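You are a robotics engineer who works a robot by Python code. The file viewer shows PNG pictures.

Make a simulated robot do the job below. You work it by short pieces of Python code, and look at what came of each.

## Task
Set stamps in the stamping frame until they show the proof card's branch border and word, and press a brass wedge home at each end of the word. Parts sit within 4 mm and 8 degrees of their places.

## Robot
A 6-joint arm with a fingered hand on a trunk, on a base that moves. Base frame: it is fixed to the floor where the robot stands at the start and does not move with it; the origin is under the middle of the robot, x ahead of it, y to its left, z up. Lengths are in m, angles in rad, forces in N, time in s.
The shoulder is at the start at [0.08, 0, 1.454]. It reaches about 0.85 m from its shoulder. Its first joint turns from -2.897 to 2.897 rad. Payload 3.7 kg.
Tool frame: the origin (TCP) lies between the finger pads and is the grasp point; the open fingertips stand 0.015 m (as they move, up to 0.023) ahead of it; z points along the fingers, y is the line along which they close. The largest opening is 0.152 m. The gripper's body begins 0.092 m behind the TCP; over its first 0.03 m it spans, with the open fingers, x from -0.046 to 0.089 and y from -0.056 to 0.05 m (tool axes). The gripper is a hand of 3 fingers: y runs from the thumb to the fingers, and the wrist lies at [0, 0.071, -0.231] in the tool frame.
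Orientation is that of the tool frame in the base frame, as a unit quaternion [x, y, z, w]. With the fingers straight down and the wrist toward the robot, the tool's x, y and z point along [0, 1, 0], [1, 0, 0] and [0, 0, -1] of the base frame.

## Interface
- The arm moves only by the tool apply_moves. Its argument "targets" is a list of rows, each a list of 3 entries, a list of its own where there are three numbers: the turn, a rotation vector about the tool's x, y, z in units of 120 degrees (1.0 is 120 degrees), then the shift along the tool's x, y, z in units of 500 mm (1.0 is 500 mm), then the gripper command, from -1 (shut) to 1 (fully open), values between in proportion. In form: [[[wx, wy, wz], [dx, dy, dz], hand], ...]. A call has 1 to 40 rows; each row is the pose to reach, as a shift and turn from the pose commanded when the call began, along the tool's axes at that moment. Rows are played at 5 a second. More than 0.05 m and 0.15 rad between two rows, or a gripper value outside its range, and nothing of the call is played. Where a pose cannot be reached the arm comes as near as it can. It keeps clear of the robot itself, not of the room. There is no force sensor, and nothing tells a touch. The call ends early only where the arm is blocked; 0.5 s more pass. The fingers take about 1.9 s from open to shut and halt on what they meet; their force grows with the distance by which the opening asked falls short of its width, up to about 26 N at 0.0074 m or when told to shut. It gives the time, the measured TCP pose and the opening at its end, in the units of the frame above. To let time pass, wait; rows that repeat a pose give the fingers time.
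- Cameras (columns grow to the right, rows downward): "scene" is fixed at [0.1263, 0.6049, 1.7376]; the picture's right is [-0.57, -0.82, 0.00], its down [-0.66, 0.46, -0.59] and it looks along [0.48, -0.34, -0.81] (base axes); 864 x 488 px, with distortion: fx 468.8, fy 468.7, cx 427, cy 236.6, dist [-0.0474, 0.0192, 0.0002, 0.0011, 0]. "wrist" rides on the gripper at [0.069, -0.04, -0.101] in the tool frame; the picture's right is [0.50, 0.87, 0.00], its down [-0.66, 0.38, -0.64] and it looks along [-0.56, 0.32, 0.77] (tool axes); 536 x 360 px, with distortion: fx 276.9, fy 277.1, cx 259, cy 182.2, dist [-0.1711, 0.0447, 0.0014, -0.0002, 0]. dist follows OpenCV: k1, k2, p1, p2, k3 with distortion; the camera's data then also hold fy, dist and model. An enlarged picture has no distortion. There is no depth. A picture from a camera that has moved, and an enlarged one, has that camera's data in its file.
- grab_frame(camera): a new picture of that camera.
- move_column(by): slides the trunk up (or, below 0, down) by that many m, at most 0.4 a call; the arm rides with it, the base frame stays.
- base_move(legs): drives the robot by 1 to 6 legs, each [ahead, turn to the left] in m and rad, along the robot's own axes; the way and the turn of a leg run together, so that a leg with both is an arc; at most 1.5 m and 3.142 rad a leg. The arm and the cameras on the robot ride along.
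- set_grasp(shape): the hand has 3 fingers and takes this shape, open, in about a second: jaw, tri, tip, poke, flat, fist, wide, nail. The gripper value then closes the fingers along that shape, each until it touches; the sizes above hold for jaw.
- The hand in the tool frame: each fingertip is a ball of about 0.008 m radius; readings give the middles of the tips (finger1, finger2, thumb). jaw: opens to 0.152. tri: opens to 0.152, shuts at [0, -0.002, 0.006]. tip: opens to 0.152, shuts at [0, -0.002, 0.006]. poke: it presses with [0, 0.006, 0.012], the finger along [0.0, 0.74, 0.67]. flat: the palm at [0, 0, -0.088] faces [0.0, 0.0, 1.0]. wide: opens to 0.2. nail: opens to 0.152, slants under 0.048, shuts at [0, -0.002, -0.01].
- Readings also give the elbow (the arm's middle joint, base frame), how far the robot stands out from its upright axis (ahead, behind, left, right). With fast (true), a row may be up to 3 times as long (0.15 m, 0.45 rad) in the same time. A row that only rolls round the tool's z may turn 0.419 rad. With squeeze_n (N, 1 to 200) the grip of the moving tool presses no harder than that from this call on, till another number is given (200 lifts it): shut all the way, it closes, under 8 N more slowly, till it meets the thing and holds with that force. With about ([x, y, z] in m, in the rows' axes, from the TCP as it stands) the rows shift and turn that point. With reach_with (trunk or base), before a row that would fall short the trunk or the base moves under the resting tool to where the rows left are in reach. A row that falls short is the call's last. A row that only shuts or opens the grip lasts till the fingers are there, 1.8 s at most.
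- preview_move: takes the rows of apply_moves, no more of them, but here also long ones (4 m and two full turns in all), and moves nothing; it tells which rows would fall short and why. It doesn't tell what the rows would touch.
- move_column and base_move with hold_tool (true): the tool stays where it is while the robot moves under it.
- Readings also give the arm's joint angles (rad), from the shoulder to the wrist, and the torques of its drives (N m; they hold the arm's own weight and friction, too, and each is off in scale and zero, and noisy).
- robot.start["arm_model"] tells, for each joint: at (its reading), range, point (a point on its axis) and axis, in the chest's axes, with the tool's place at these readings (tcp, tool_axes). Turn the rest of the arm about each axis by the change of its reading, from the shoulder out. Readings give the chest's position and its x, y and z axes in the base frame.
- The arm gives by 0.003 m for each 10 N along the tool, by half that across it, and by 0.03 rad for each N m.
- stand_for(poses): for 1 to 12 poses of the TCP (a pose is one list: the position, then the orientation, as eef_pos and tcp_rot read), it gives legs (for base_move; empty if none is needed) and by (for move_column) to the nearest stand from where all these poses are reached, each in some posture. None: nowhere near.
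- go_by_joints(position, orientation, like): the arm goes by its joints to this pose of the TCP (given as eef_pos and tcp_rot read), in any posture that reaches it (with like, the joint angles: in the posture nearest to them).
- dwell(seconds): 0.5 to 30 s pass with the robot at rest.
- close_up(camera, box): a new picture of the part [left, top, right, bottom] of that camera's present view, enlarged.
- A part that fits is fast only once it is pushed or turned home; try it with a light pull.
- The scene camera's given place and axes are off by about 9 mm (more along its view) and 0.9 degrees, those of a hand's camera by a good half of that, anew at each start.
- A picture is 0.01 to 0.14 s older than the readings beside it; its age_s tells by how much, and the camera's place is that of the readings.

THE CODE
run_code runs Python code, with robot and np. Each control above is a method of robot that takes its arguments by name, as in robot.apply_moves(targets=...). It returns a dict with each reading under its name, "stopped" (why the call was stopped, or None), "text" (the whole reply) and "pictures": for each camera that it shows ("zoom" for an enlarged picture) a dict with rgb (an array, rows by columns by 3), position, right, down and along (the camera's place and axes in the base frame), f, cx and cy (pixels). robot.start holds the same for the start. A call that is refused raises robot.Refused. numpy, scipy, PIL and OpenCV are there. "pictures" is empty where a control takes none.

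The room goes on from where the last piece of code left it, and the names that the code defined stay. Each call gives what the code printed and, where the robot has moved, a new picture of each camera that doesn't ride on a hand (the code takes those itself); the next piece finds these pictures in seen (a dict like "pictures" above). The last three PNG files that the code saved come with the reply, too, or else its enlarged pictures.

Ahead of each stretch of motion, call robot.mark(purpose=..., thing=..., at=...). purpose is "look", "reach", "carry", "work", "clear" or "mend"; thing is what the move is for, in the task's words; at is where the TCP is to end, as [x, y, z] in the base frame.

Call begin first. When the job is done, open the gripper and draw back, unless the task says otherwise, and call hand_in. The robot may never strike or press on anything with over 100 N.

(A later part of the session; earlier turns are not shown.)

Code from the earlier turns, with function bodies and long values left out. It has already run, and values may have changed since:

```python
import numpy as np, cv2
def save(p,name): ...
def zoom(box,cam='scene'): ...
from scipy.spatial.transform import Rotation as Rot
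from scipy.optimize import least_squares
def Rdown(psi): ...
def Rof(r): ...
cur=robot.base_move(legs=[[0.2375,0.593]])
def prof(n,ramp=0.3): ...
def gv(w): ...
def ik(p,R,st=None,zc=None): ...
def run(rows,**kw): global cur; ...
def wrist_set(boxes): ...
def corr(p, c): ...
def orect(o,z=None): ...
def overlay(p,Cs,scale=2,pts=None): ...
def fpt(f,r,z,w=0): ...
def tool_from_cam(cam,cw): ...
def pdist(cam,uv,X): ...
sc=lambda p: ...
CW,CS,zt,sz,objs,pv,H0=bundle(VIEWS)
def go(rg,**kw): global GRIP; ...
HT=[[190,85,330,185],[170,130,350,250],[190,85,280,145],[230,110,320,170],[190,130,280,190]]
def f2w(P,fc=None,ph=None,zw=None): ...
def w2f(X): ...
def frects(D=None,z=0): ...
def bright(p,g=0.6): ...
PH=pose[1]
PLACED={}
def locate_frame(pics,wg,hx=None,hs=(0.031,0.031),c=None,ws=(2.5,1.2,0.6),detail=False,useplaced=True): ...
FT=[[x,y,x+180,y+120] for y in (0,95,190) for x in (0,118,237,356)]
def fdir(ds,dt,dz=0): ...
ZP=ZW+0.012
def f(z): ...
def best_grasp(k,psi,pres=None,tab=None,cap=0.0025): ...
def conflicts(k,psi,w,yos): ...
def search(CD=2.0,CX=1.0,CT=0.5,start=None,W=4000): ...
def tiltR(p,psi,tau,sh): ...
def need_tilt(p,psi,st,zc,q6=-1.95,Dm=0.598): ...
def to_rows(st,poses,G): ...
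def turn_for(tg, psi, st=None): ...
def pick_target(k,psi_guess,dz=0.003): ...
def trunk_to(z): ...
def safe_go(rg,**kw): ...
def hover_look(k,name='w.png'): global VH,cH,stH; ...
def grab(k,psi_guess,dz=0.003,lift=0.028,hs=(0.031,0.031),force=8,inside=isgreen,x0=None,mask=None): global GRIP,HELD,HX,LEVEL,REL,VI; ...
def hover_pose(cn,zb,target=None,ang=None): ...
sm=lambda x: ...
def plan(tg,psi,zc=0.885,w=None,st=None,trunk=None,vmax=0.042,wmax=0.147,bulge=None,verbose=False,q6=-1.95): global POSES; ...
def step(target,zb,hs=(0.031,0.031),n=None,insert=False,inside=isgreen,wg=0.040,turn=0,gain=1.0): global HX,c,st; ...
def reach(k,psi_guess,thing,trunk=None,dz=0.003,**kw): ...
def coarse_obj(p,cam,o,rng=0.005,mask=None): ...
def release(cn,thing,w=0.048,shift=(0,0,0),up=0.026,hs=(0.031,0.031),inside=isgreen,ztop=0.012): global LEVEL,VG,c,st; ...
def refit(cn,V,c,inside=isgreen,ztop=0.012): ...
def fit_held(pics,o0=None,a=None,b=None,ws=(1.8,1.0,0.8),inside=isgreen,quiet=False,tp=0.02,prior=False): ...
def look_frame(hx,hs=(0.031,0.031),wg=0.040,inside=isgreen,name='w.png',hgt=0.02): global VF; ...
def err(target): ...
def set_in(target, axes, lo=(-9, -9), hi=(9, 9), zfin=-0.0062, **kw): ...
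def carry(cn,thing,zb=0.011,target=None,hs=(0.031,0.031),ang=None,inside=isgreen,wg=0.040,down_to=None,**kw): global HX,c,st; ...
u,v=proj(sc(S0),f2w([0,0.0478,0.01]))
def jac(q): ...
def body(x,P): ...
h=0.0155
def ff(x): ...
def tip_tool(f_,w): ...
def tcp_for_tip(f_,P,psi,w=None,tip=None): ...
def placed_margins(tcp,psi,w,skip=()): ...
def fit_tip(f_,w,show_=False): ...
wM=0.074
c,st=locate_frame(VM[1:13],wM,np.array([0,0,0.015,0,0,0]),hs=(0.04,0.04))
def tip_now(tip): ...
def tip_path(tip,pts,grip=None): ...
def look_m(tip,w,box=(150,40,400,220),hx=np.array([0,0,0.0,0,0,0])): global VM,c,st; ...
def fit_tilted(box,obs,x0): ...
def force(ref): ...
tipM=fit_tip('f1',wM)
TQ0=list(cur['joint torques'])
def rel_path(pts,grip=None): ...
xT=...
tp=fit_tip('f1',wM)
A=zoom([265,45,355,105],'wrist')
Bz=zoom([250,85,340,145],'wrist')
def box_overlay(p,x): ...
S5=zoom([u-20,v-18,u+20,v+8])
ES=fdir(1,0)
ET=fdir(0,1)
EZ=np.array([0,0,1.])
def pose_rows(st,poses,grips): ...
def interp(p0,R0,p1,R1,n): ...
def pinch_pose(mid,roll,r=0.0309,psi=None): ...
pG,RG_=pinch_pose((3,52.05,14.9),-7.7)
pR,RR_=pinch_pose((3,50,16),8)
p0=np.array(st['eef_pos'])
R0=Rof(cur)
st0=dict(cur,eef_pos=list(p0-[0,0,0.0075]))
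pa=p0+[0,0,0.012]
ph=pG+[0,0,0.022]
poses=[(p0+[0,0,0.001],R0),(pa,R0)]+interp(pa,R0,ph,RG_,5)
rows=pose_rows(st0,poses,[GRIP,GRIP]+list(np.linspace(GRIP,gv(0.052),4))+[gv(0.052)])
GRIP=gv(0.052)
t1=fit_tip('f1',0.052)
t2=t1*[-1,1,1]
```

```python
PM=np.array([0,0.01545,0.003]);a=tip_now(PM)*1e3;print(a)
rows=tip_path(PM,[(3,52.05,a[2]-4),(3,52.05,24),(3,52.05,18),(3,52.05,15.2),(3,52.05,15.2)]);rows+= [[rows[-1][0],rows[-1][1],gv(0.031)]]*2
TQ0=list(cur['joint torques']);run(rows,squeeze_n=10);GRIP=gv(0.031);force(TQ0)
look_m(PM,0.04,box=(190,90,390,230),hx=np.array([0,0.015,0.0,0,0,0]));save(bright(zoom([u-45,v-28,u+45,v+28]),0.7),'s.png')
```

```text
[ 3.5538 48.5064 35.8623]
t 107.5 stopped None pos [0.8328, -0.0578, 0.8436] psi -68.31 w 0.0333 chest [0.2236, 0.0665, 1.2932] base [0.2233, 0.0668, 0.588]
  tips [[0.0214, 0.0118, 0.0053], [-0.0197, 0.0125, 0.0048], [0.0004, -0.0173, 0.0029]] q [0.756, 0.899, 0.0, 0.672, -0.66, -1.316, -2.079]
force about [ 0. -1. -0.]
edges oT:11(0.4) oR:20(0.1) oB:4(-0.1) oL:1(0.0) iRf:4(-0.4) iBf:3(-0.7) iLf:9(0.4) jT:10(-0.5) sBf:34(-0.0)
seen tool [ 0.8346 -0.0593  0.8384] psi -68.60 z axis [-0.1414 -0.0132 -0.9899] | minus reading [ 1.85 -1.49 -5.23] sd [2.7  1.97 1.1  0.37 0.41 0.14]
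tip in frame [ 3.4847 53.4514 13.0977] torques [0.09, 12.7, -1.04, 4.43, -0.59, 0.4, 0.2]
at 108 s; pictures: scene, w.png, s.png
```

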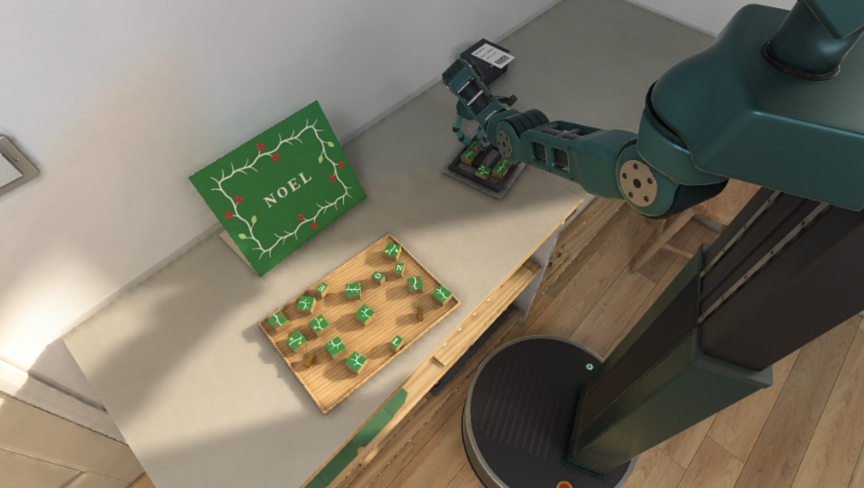

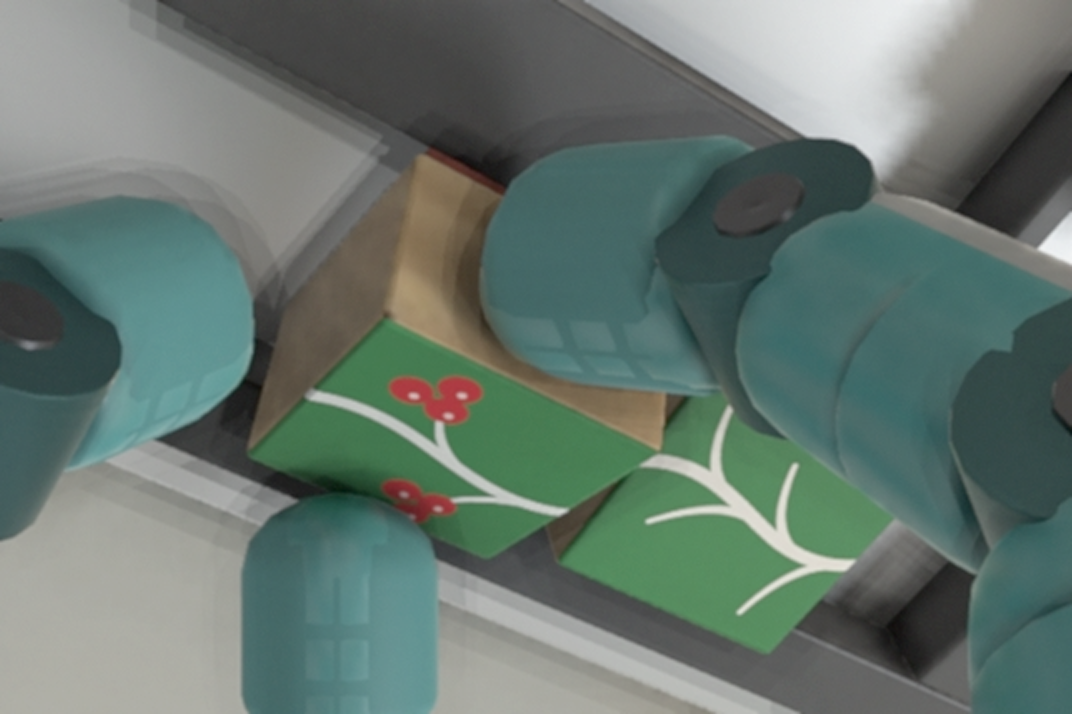

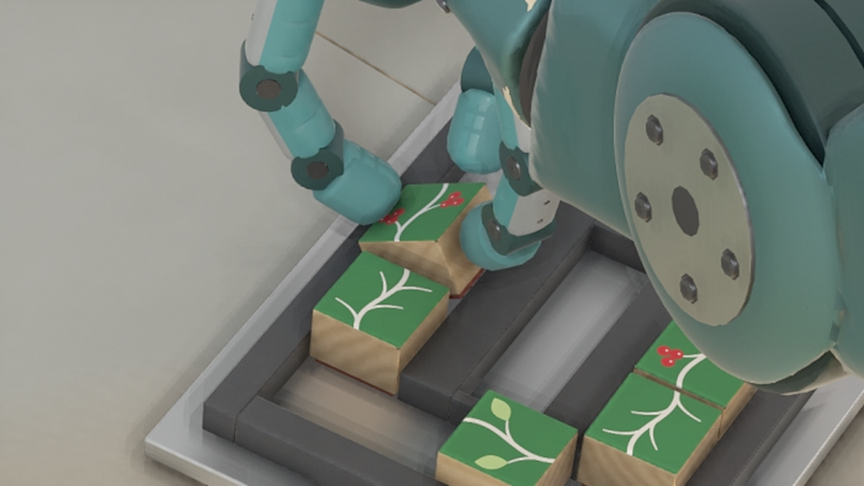

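```python
xT=fit_tilted((190,90,390,230),[((h,-h,0),(386,316)),((-h,-h,0),(660,448)),((-h,h,0),(488,556)),((h,h,0),(250,455)),((h,-h,-0.02),(421,153))],xT)
def roll_rows(steps,piv=(0.003,0.0313,0.0)):
    p0=np.array(cur['eef_pos'])+[0.001,0,-0.0028];R0=Rof(cur);P=f2w(piv);poses=[]
    for ang,dt,dz in steps:
        Q=Rot.from_rotvec(ES*np.radians(ang)).as_matrix();poses.append((P+Q@(p0-P)+ET*dt*1e-3+EZ*dz*1e-3,Q@R0))
    return pose_rows(dict(cur,eef_pos=list(p0)),poses,[GRIP]*len(poses))
run(roll_rows([(2,0,0.3),(4.5,0.2,0.6),(7,0.8,0.6),(9,1.8,0.3),(9,1.8,0.3)]));force(TQ0)
look_m(PM,0.04,box=(190,90,390,230),hx=np.array([0,0.015,0.0,0,0,0]));save(bright(zoom([u-45,v-28,u+45,v+28]),0.7),'s.png')
```

```text
[ 5.1143 55.0156 11.0221] [-28.9744   1.7161   0.1208] [-0.3 -0.1 -0.1 -0.4  0.2  0.1 -0.3  0.3  0.1  0.1 -0.9 -0.4  0.9  0.5  0.3]
top_far [ 5.  68.6  3.5]
top_near [ 5.3 41.5 18.5]
wood_far [  4.4  58.9 -14. ]
wood_near [ 4.7 31.8  1. ]
foot_far [  4.3  55.  -15.8]
foot_near [ 4.6 32.3 -3.2]
t 109.0 stopped None pos [0.832, -0.0581, 0.8487] psi -68.21 w 0.0343 chest [0.2238, 0.0665, 1.2932] base [0.2234, 0.0668, 0.588]
  tips [[0.0208, 0.0122, 0.0043], [-0.0197, 0.0125, 0.0048], [0.0004, -0.0173, 0.0029]] q [0.794, 0.74, 0.0, 1.018, -0.562, -1.344, -2.136]
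force about [ 1. -2. -2.]
edges oT:17(-0.1) oR:17(-0.7) iTf:10(2.9) iRf:16(-0.4) iBf:1(-0.3) iLf:10(0.3) jT:11(-0.3) jRf:10(2.1) sTf:3(3.0)
seen tool [ 0.8335 -0.0607  0.8454] psi -66.19 z axis [ 0.0101  0.057  -0.9983] | minus reading [ 1.51 -2.62 -3.27] sd [1.55 1.16 0.93 0.21 0.22 0.16]
tip in frame [ 4.3851 51.7173 20.2693] torques [0.01, 11.95, -0.58, 4.19, -0.51, 0.43, 0.23]
at 109 s; pictures: scene, w.png, s.png
```

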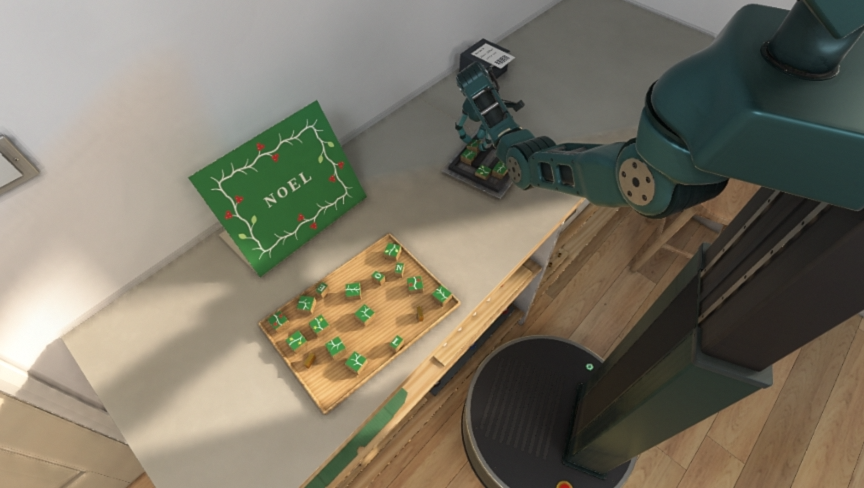

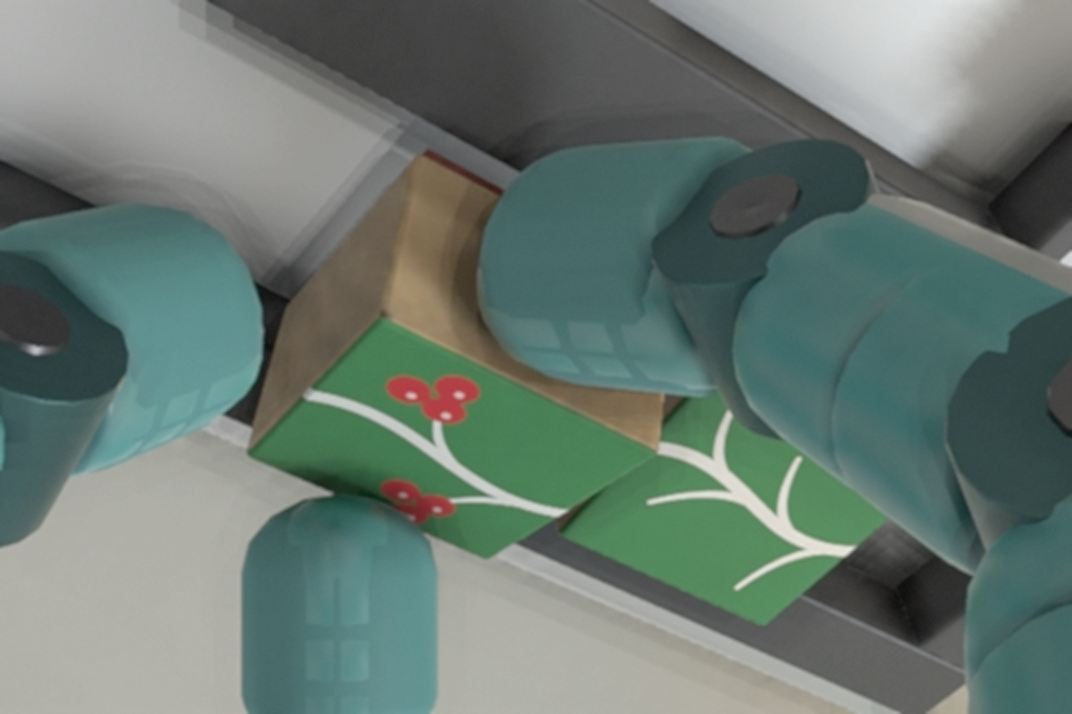

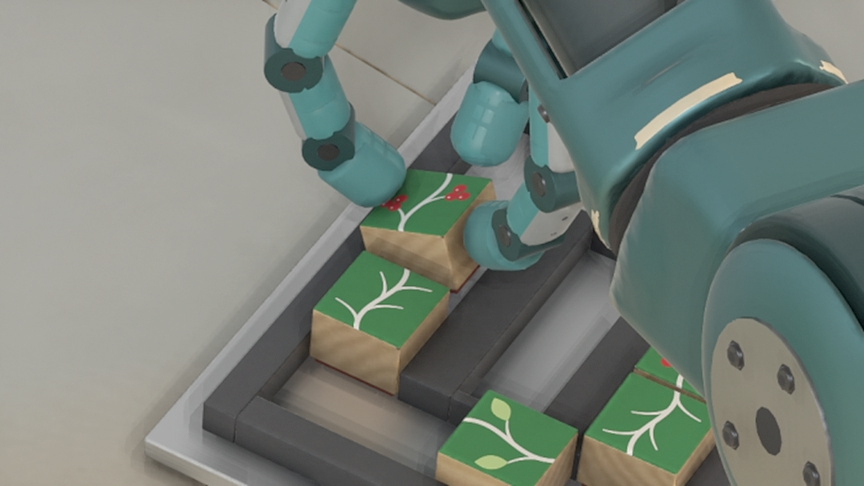

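```python
import inspect
print(u,v,xT,h)
save(cv2.resize(bright(zoom([190,90,390,230],'wrist'),0.7)['rgb'],None,fx=2,fy=2,interpolation=cv2.INTER_CUBIC),'a.png')
save(bright(zoom([u-45,v-28,u+45,v+28]),0.7)['rgb'],'b.png')
save(robot.grab_frame(camera='scene')['pictures']['scene']['rgb'],'c.png')
```

```text
474.6498447143264 147.80332305278876 [ 0.0051  0.055   0.011  -0.5057  0.03    0.0021] 0.0155
at 109 s; pictures: a.png, b.png, c.png
```

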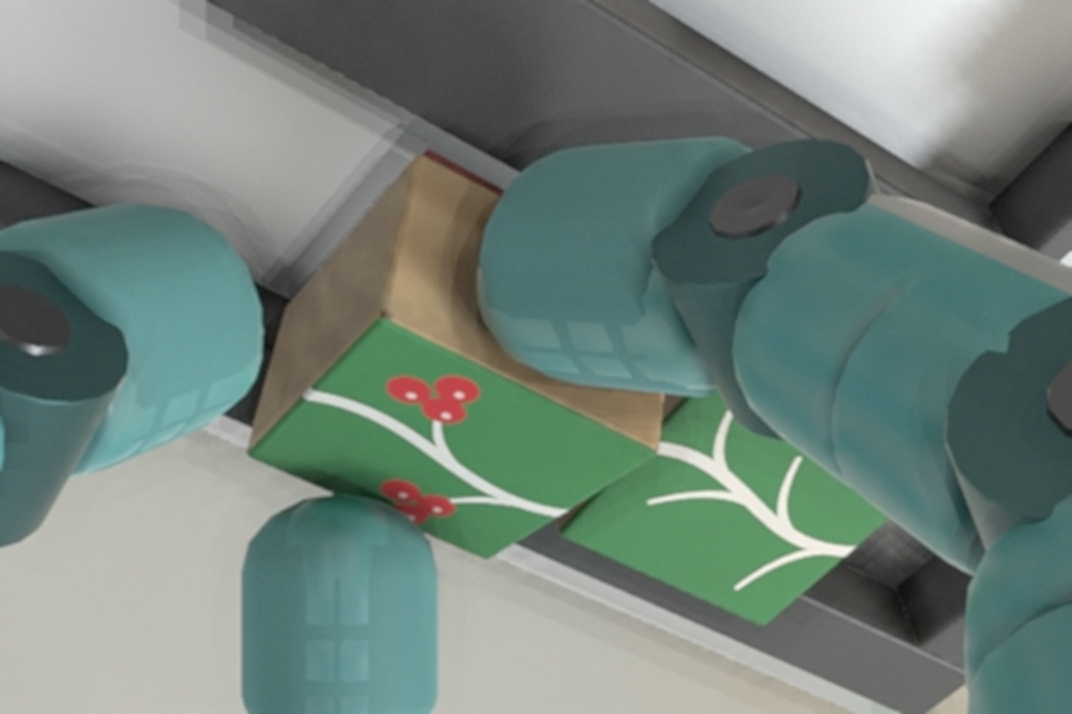

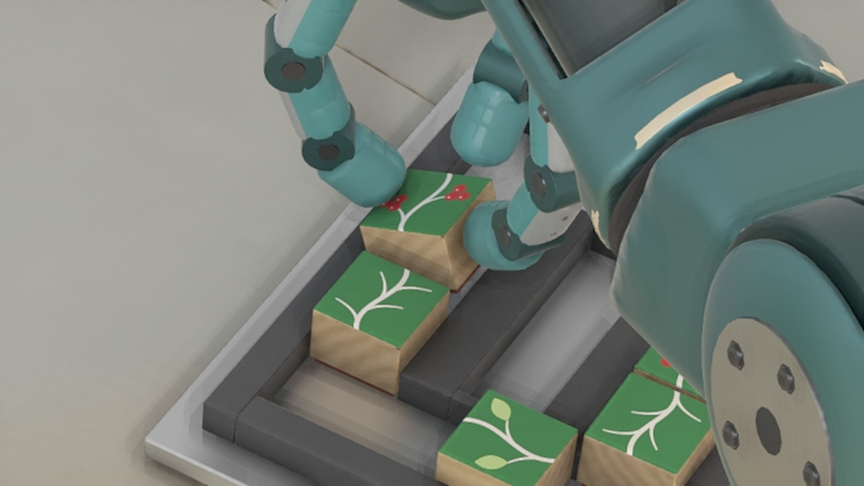

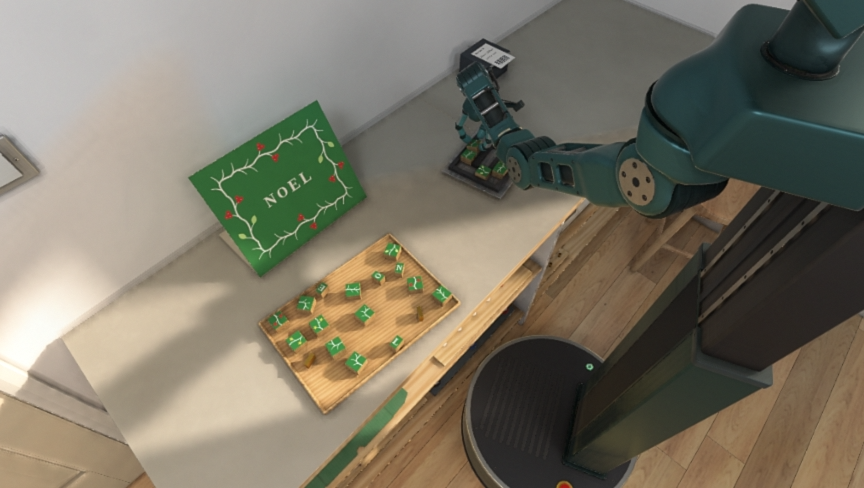

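```python
obs=[((h,-h,0),(384,315)),((-h,-h,0),(658,447)),((-h,h,0),(488,557)),((h,h,0),(249,454)),((h,-h,-0.0215),(421,153))]
print(c,CW)
x=fit_tilted((190,90,390,230),obs,xT)
```

```text
[-0.0188  0.0528 -0.0005 -0.0062 -0.0022  0.0025] [0.0038 0.0006 0.0006 0.0031 0.0024 0.0005]
[ 5.1318 54.9192 16.8953] [-18.668    2.4069   2.617 ] [-0.2  0.5  0.2  1.  -0.4 -0.1  0.3  0.   0.2 -0.4  0.9  0.4 -0.8 -1.1 -0.8]
top_far [ 4.3 69.6 12. ]
top_near [ 5.9 40.3 21.8]
wood_far [ 3.7 63.2 -7. ]
wood_near [ 5.3 33.8  2.9]
foot_far [ 3.7 59.7 -9.5]
foot_near [ 5.  35.1 -1.2]
at 109 s; pictures: 870_zoom.png
```

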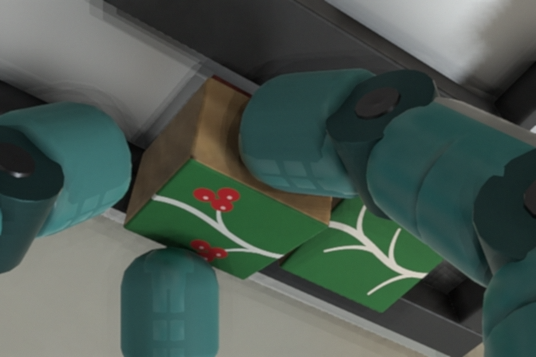

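```python
zs=zoom([u-22,v-14,u+22,v+14]);q=bright(zs,0.7)
T1r=orect(PLACED['T1'],ZP)
save(overlay(sc(q),[T1r]+[f2w(r) for r in frects().values()],1),'b.png');print(q['rgb'].shape)
zw=zoom([190,90,390,230],'wrist');q=bright(zw,0.7);q['rgb']=cv2.resize(q['rgb'],None,fx=2,fy=2,interpolation=cv2.INTER_CUBIC);q.update(f=q['f']*2,cx=q['cx']*2+.5,cy=q['cy']*2+.5)
QW=q
save(overlay(corr(q,CW),[T1r]+[f2w(r) for r in frects().values()],1),'a.png')
```

```text
(486, 864, 3)
at 109 s; pictures: b.png, a.png
```

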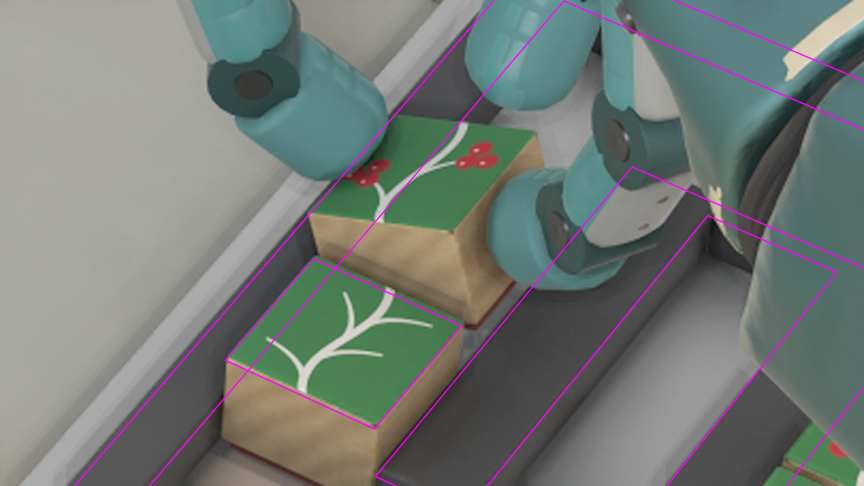

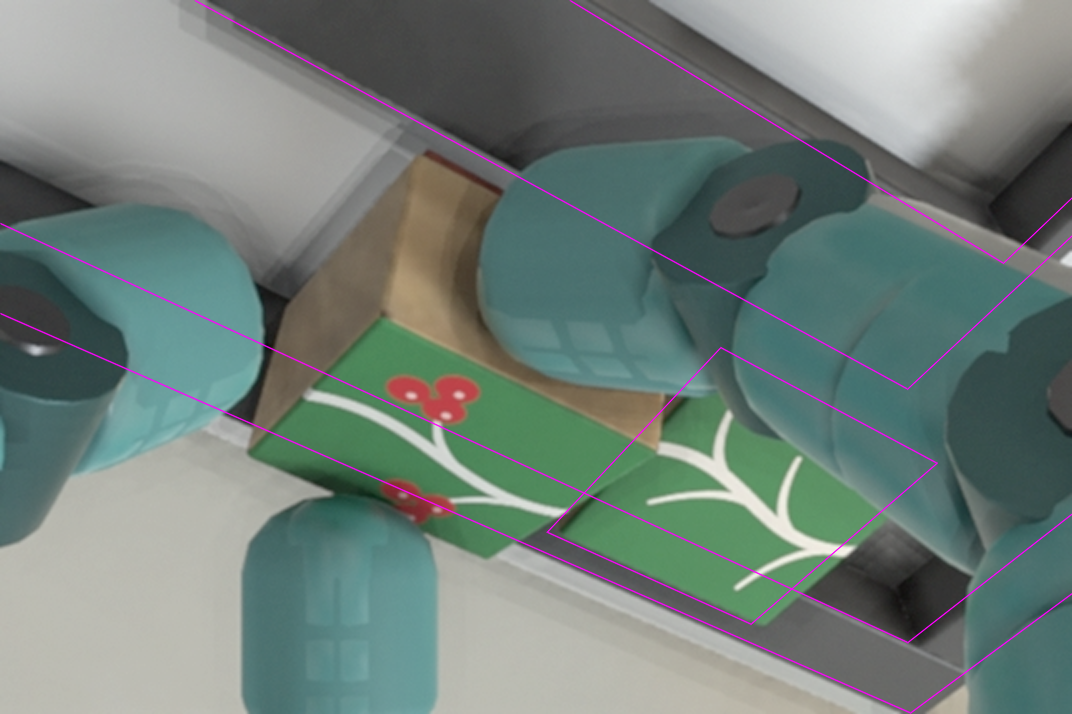

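```python
def fit2(zs,so,qw,wo,ref=(),x0=None):
    cs=sc(zs)
    def res(y):
        x=y[:6];cw=corr(qw,y[6:])
        r=[pdist(cs,np.array(uv,float),body(x,P))/0.0003 for P,uv in so]+[pdist(cw,np.array(uv,float),body(x,P))/0.0002 for P,uv in wo]+[pdist(cw,np.array(uv,float),X)/0.0002 for X,uv in ref]
        return np.concatenate(r+[(y[6:9]-CW[:3])/0.004,(y[9:]-CW[3:])/0.002])
    r=least_squares(res,np.r_[x0,CW],x_scale=0.001);x=r.x[:6];print(np.round(x[:3]*1e3,2),np.round(np.degrees(x[3:]),1),'cam',np.round((r.x[6:]-CW)*1e3,1),'res',np.round(np.abs(r.fun).max(),1))
    for nm,P in dict(top_far=(0,h,0),top_near=(0,-h,0),wood_far=(0,h,-0.0215),wood_near=(0,-h,-0.0215),foot_far=(0,0.014,-0.0235),foot_near=(0,-0.014,-0.0235)).items(): print(nm,np.round(w2f(body(x,P))*1e3,1))
    cc=r.x[6:];t,R=tool_from_cam(corr(qw,cc),CW);print('seen tool minus reading',np.round((t-cur['eef_pos'])*1e3,1))
    for nm,tp in zip(['f1','f2','th'],cur['fingertips']): print(nm,np.round(w2f(t+R@np.array(tp))*1e3,1))
    return x,cc
so=[((-h,h,0),(310,214)),((-h,-h,0),(453,231)),((h,-h,0),(536,131)),((h,h,0),(398,116)),((-h,-h,-0.0215),(469,324))]
T1s,T1t=w2f([PLACED['T1']['x'],PLACED['T1']['y'],ZP])[:2]
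ref=[(f2w([T1s+h,T1t+h,0.012]),(559,527)),(f2w([T1s-h,T1t+h,0.012]),(763,625))]
xT,cc=fit2(zs,so,QW,obs,ref,xT)
```

```text
[ 5.2  53.97 20.45] [-19.3   0.3  -0.1] cam [ 3.  -2.1  0.1 -1.3  0.7 -1.1] res 4.6
top_far [ 5.2 68.6 15.3]
top_near [ 5.2 39.3 25.6]
wood_far [ 5.1 61.5 -5. ]
wood_near [ 5.1 32.2  5.3]
foot_far [ 5.1 59.4 -6.4]
foot_near [ 5.1 33.   2.9]
seen tool minus reading [ 0.2 -2.5  0.5]
f1 [ 7.2 30.3 21.4]
f2 [ 6.8 70.8 22.1]
th [36.7 50.7 23.3]
at 109 s; pictures: none, as the robot has not moved
```

```python
def roll2(steps,piv,off=(0.0006,-0.0012,-0.0012),g=None):
    p0=np.array(cur['eef_pos'])+off;R0=Rof(cur);P_=f2w(np.array(piv)*1e-3);poses=[]
    for ang,ds,dt,dz in steps:
        Q=Rot.from_rotvec(ES*np.radians(ang)).as_matrix();poses.append((P_+Q@(p0-P_)+(ES*ds+ET*dt+EZ*dz)*1e-3,Q@R0))
    return pose_rows(dict(cur,eef_pos=list(p0)),poses,[GRIP]*len(poses) if g is None else g)
rows=roll2([(11*s,-4.5*s,1.7*s,0.5*s) for s in (0.2,0.5,0.8,1.0)],(5,61.5,-5))
print(robot.preview_move(targets=rows)['text'][:200])
robot.mark(purpose='mend',thing='berry stamp',at=[0.822,-0.057,0.846])
TQ1=cur['joint torques']
run(rows);force(TQ1)
def two_views():
    global zs,QW
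    zs=zoom([u-22,v-14,u+22,v+14]);save(bright(zs,0.7),'b.png')
    zw=zoom([190,90,390,230],'wrist');q=bright(zw,0.7);q['rgb']=cv2.resize(q['rgb'],None,fx=2,fy=2,interpolation=cv2.INTER_CUBIC);q.update(f=q['f']*2,cx=q['cx']*2+.5,cy=q['cy']*2+.5);QW=q;save(q,'a.png')
two_views()
```

```text
every row is in reach
fingertips at the last pose, as now bent (base frame): [[0.804, -0.051, 0.836], [0.841, -0.037, 0.845], [0.834, -0.072, 0.843]]
t 110.2 stopped None pos [0.8251, -0.0565, 0.8454] psi -68.04 w 0.0297 chest [0.2233, 0.0661, 1.2932] base [0.2233, 0.0668, 0.588]
  tips [[0.0222, 0.0123, 0.0063], [-0.0213, 0.0118, 0.0056], [-0.0004, -0.0245, 0.0067]] q [0.841, 0.585, 0.0, 1.286, -0.443, -1.295, -2.135]
force about [ 2.  2. -1.]
at 110 s; pictures: scene, b.png, a.png
```

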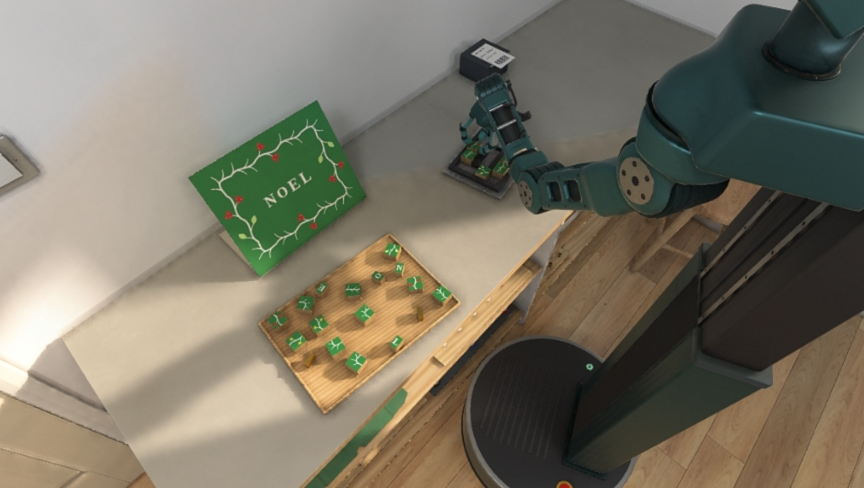

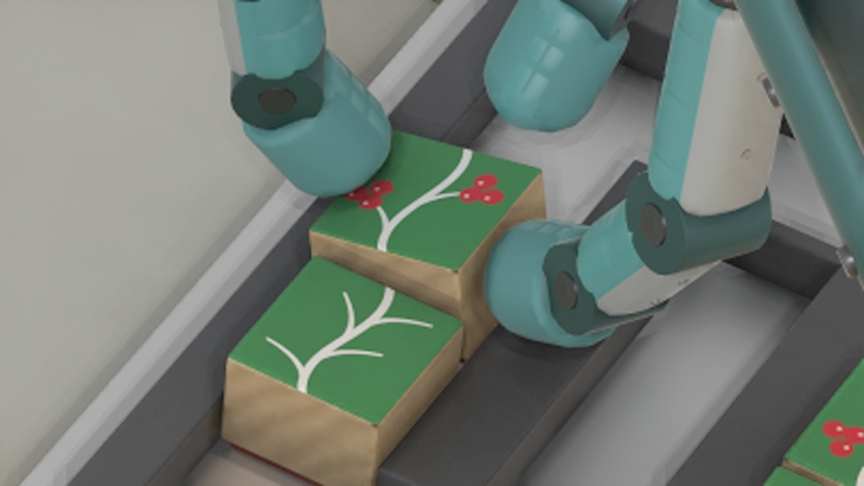

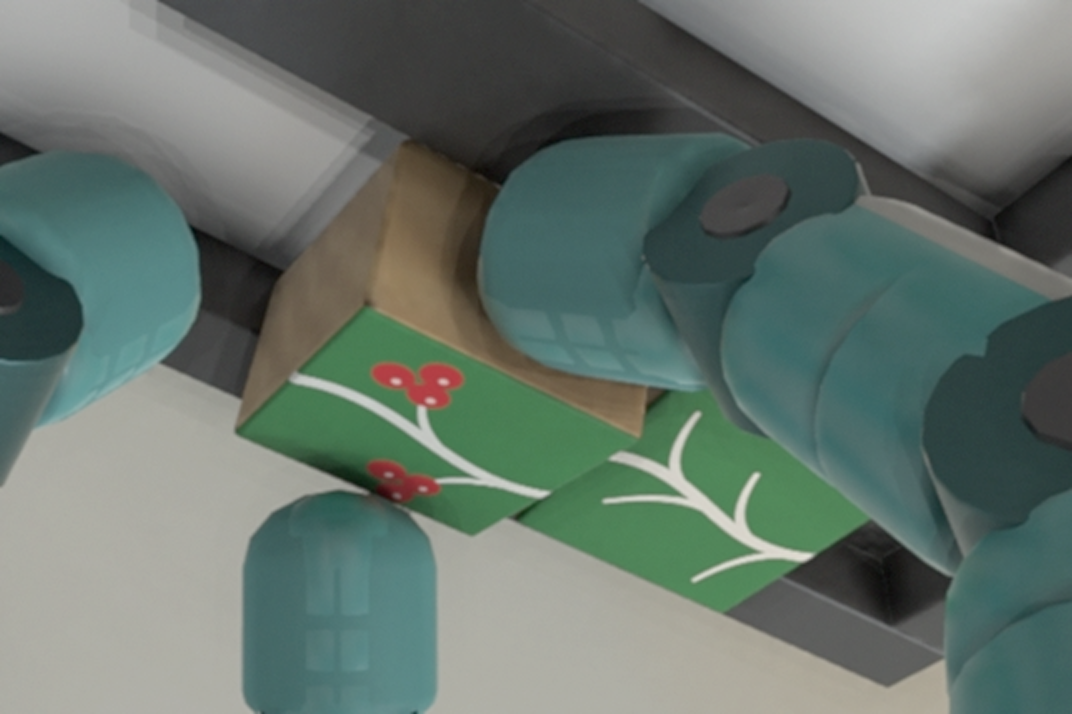

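```python
so=[((-h,h,0),(310,230)),((-h,-h,0),(458,272)),((h,-h,0),(542,171)),((h,h,0),(395,131))]
obs=[((h,-h,0),(368,307)),((-h,-h,0),(641,438)),((-h,h,0),(471,535)),((h,h,0),(237,431))]
ref=[(f2w([T1s+h,T1t+h,0.012]),(512,518)),(f2w([T1s-h,T1t+h,0.012]),(722,612))]
xT,cc=fit2(zs,so,QW,obs,ref,xT)
save(overlay(corr(QW,cc),[T1r]+[f2w(r) for r in frects().values()]+[np.array([body(xT,(a*h,b*h,z)) for a,b in [(1,1),(1,-1),(-1,-1),(-1,1)]]) for z in (0,-0.0215)],1),'a.png')
```

```text
[ 1.85 50.96 17.48] [-11.4  -0.5  -0.5] cam [ 0.4 -1.  -0.9 -0.6 -0.1 -0.5] res 1.0
top_far [ 2.  66.2 14.4]
top_near [ 1.7 35.8 20.5]
wood_far [ 2.2 61.9 -6.7]
wood_near [ 1.9 31.5 -0.6]
foot_far [ 2.2 60.1 -8.3]
foot_near [ 1.9 32.6 -2.8]
seen tool minus reading [ 1.7 -0.3  1. ]
f1 [ 1.7 27.1 12.5]
f2 [ 1.9 69.4 22.8]
th [38.4 49.5 17. ]
at 110 s; pictures: a.png
```

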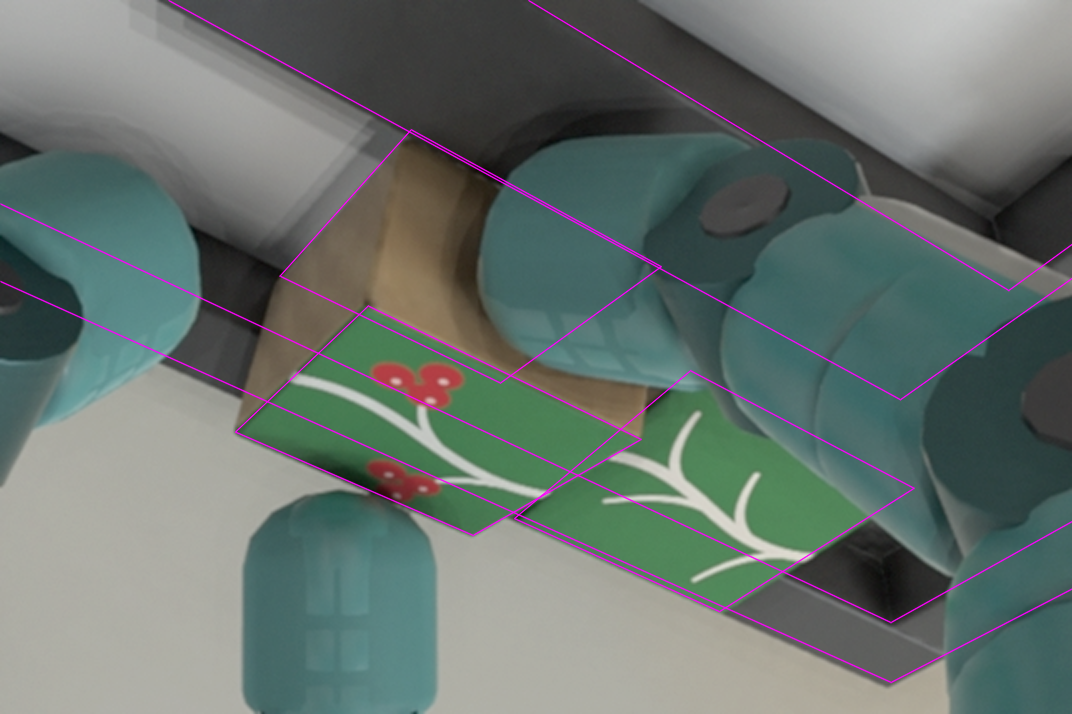

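```python
TQ1=cur['joint torques']
run(roll2([(0,-0.8,1.0,0.2),(0,-1.4,1.4,-1.2)],(2,62,-6.7),off=(0,0,0)));force(TQ1)
two_views()
```

```text
t 111.1 stopped None pos [0.8267, -0.0554, 0.8449] psi -68.05 w 0.0309 chest [0.2232, 0.0661, 1.2925] base [0.2233, 0.0667, 0.588]
  tips [[0.0221, 0.0131, 0.0061], [-0.0213, 0.0118, 0.0056], [-0.0004, -0.0245, 0.0067]] q [0.838, 0.586, 0.0, 1.278, -0.447, -1.295, -2.131]
force about [ 3.  2. -0.]
at 111 s; pictures: scene, b.png, a.png
```

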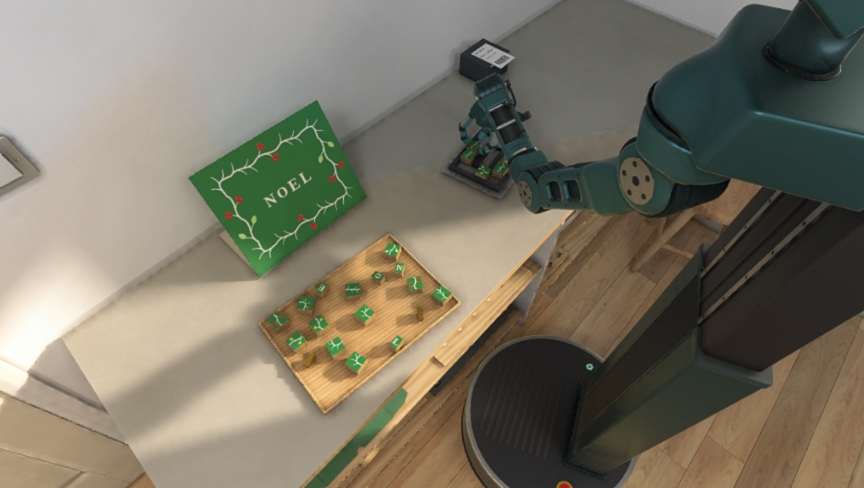

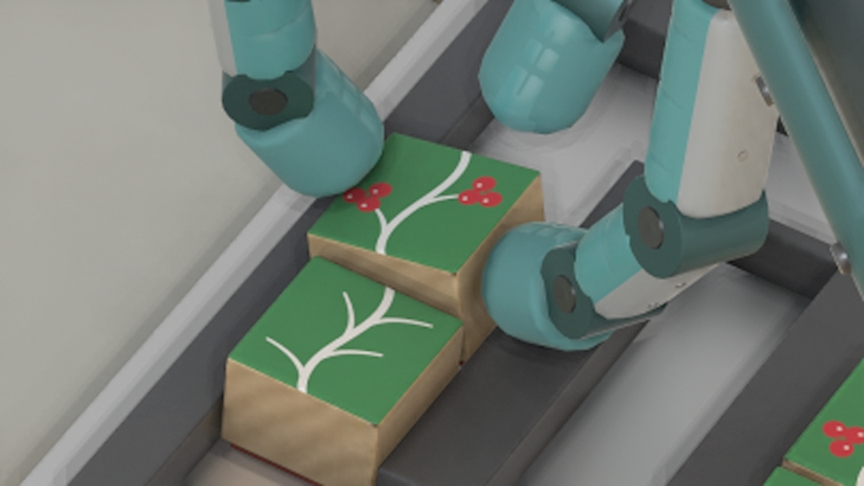

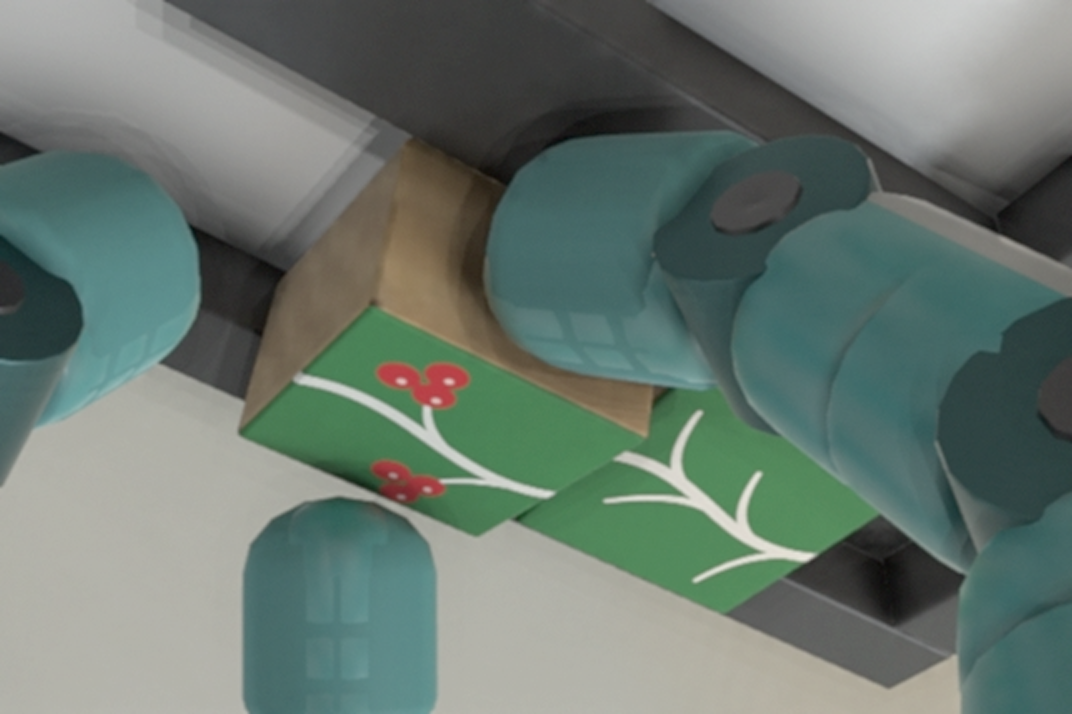

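```python
p0=np.array(cur['eef_pos']);R0=Rof(cur);p1=f2w([0.0,0.050,0.042]);R1=Rdown(np.radians(PH-90))
poses=[(p0+[0,0,0.001],R0)]+interp(p0+[0,0,0.001],R0,p1,R1,4)
g=gv(0.046);robot.mark(purpose='clear',thing='berry stamp',at=list(map(float,p1)))
rows=pose_rows(cur,[(p0,R0)]+poses,[g]*(len(poses)+1))
print(robot.preview_move(targets=rows)['text'][:100])
go((rows,g));two_views()
```

```text
every row is in reach
fingertips at the last pose, as now bent (base frame): [[0.8, -0.037, 0.858], 
t 113.0 stopped None pos [0.8238, -0.042, 0.8665] psi -68.57 w 0.0462 chest [0.2257, 0.0675, 1.2927] base [0.2233, 0.0668, 0.588]
  tips [[0.0268, 0.0161, 0.0056], [-0.0268, 0.0164, 0.006], [-0.0003, -0.0303, 0.0061]] q [0.756, 0.724, 0.0, 1.114, -0.583, -1.449, -2.155]
at 113 s; pictures: scene, b.png, a.png
```

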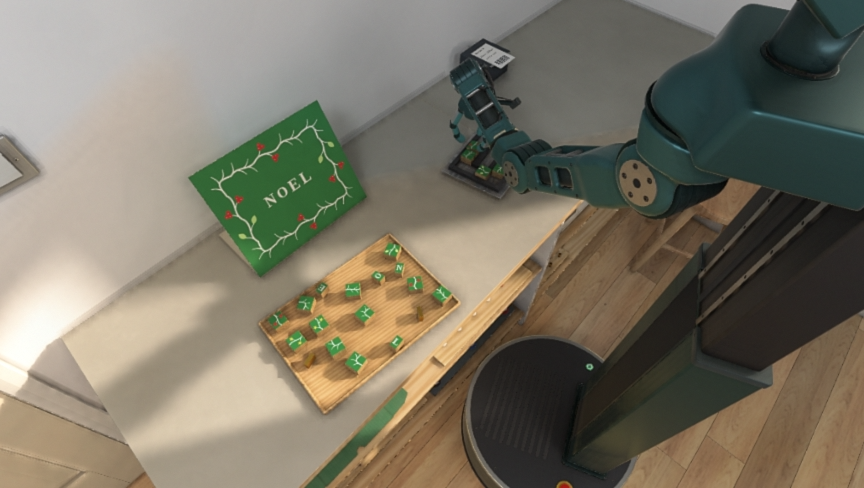

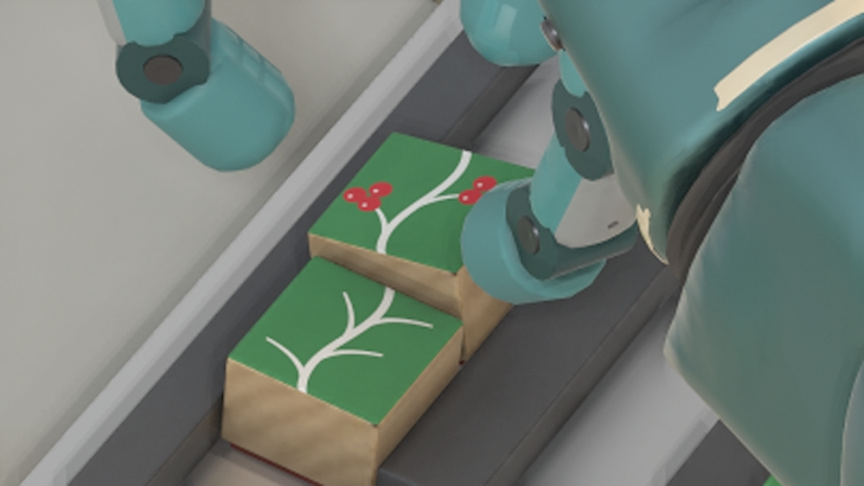

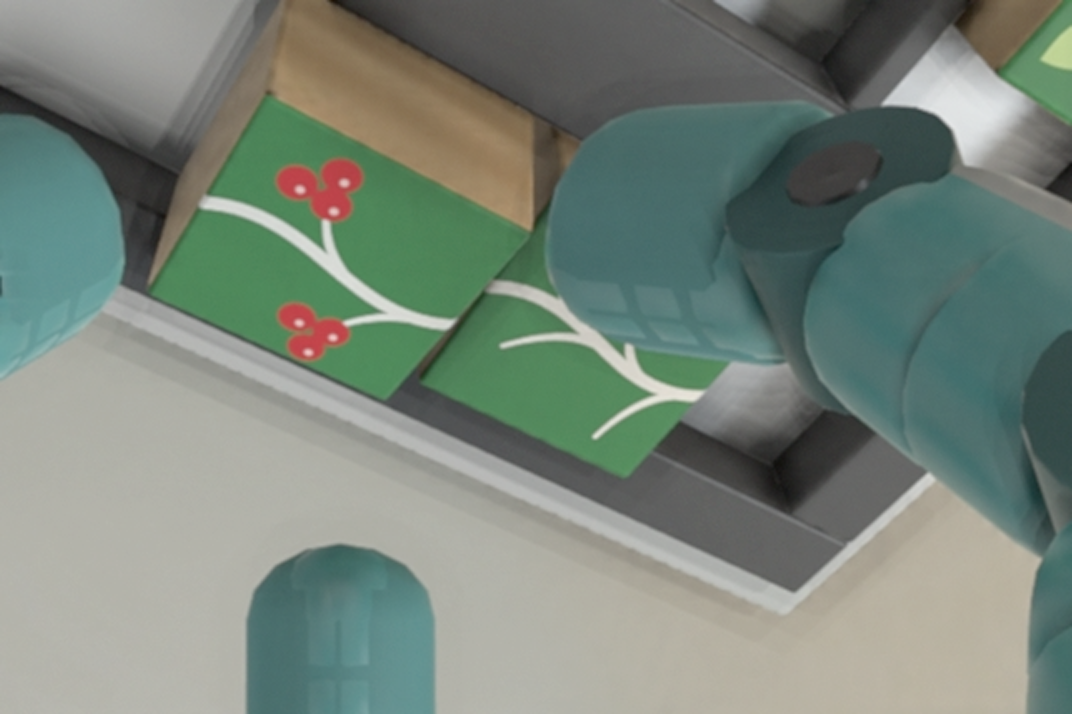

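```python
VG=wrist_set(FT+HT);c,st=locate_frame(VG[1:13],0.046)
zw=zoom([200,60,320,150],'wrist');q=bright(zw,0.6);q['rgb']=cv2.resize(q['rgb'],None,fx=2,fy=2,interpolation=cv2.INTER_CUBIC);q.update(f=q['f']*2,cx=q['cx']*2+.5,cy=q['cy']*2+.5);Q2=q;save(q,'b.png')
so=[((-h,h,0),(308,233)),((-h,-h,0),(455,275)),((h,-h,0),(540,173)),((h,h,0),(393,133))]
obs=[((h,-h,0),(269,92)),((-h,-h,0),(531,231)),((-h,h,0),(387,400)),((h,h,0),(148,291))]
ref=[(f2w([T1s+h,T1t+h,0.012]),(420,381)),(f2w([T1s-h,T1t+h,0.012]),(626,478))]
xT,cc=fit2(zs,so,QW,obs,ref,xT);print(c,cc)
save(overlay(corr(Q2,c),[T1r]+[f2w(r) for r in frects().values()]+[np.array([body(xT,(a*h,b*h,z)) for a,b in [(1,1),(1,-1),(-1,-1),(-1,1)]]) for z in (0,-0.0215)],1),'a.png')
```

```text
edges oT:69(-0.5) oR:13(0.4) oL:14(0.2) iTf:32(0.8) iRf:9(-1.0) iBf:1(-3.5) iLf:7(-2.3) jT:19(-0.1) jR:1(-0.4) jL:8(0.2) sTf:4(1.0) sLf:6(-2.5)
seen tool [ 0.8259 -0.041   0.8633] psi -68.40 z axis [ 0.0034  0.0029 -1.    ] | minus reading [ 2.11  1.01 -3.22] sd [1.12 1.8  0.59 0.33 0.18 0.1 ]
[ 1.33 51.07 17.24] [-10.7  -0.4  -0.1] cam [ 0.  -0.6 -0.6 -1.   0.9  0.3] res 0.7
top_far [ 1.4 66.3 14.4]
top_near [ 1.3 35.8 20.1]
wood_far [ 1.5 62.3 -6.8]
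wood_near [ 1.4 31.8 -1. ]
foot_far [ 1.5 60.5 -8.5]
foot_near [ 1.4 32.9 -3.2]
seen tool minus reading [ 2.4  0.1 -1.8]
f1 [-16.4  25.7  36. ]
f2 [-16.5  79.3  36. ]
th [30.1 52.6 35.8]
[0.0043 0.0048 0.0005 0.0023 0.0028 0.0022] [ 0.0038  0.     -0.0001  0.0021  0.0033  0.0008]
at 113 s; pictures: b.png, a.png
```

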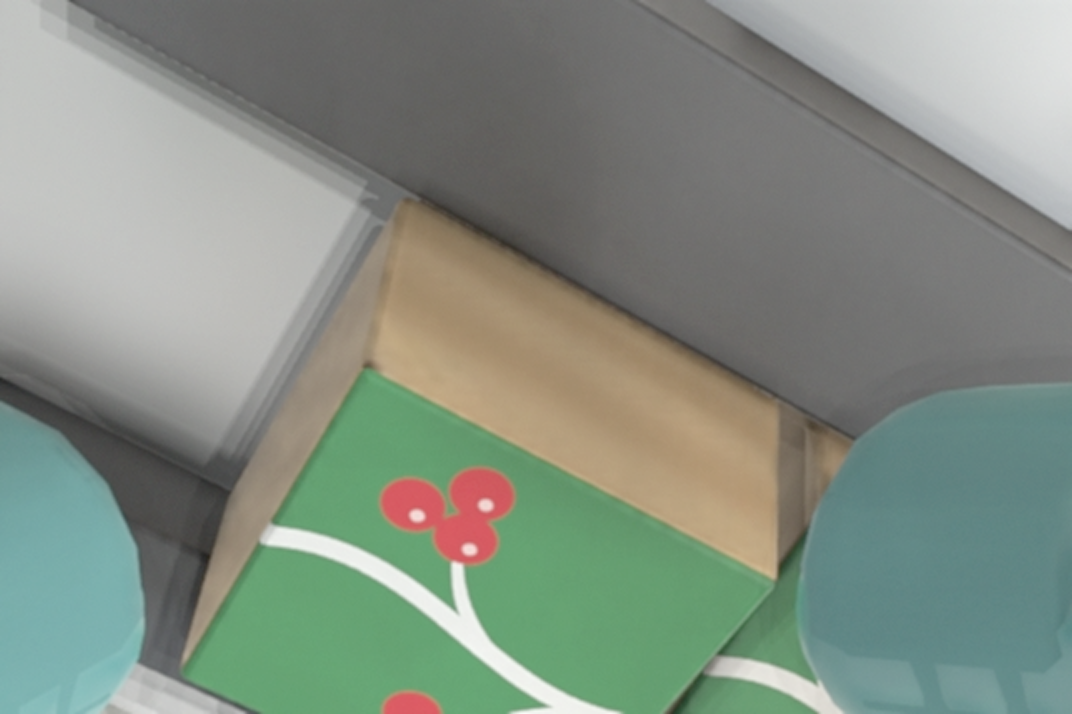

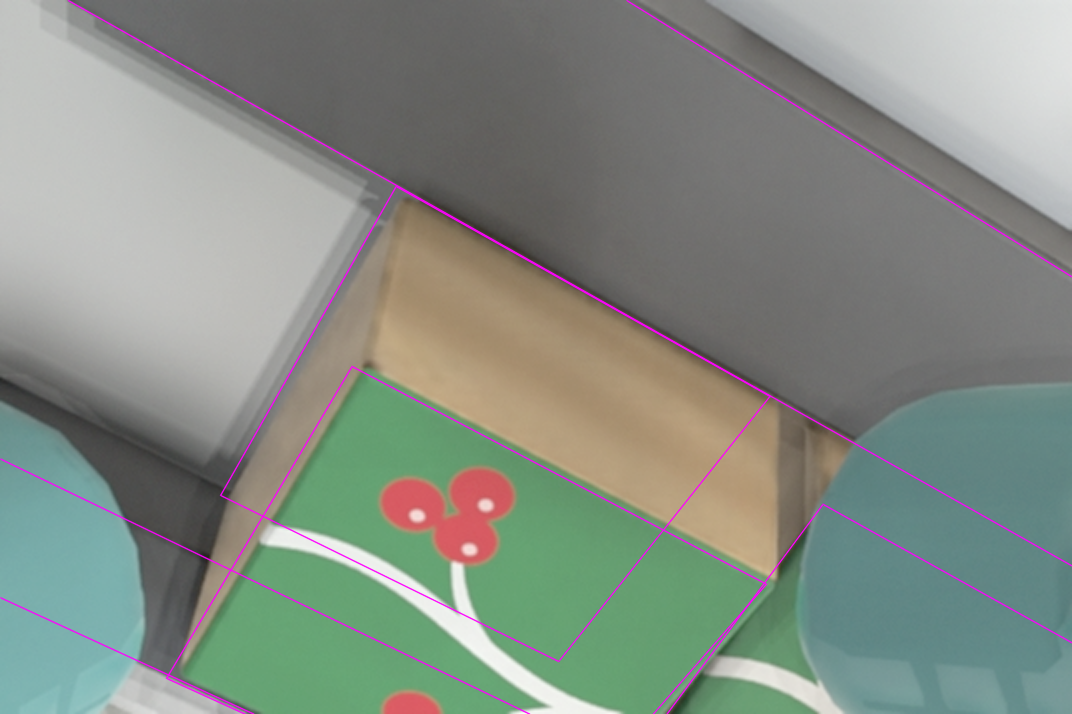

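```python
p0=np.array(cur['eef_pos']);R0=Rof(cur);d=fdir(0.0193,0.0165)
poses=[(p0+d*a+[0,0,z],R0) for a,z in [(0.45,-0.001),(0.9,-0.004),(1,-0.008),(1,-0.0115),(1,-0.014)]]
robot.mark(purpose='mend',thing='berry stamp',at=list(map(float,poses[-1][0])))
TQ1=cur['joint torques'];run(pose_rows(cur,poses,[GRIP]*5));force(TQ1);two_views()
```

```text
t 114.2 stopped None pos [0.848, -0.0525, 0.8517] psi -68.57 w 0.0462 chest [0.2258, 0.0675, 1.2927] base [0.2234, 0.0668, 0.588]
  tips [[0.0268, 0.0161, 0.0056], [-0.0268, 0.0164, 0.006], [-0.0003, -0.0303, 0.0061]] q [0.77, 0.824, 0.0, 0.857, -0.593, -1.309, -2.082]
force about [-1. -1.  2.]
at 114 s; pictures: scene, b.png, a.png
```

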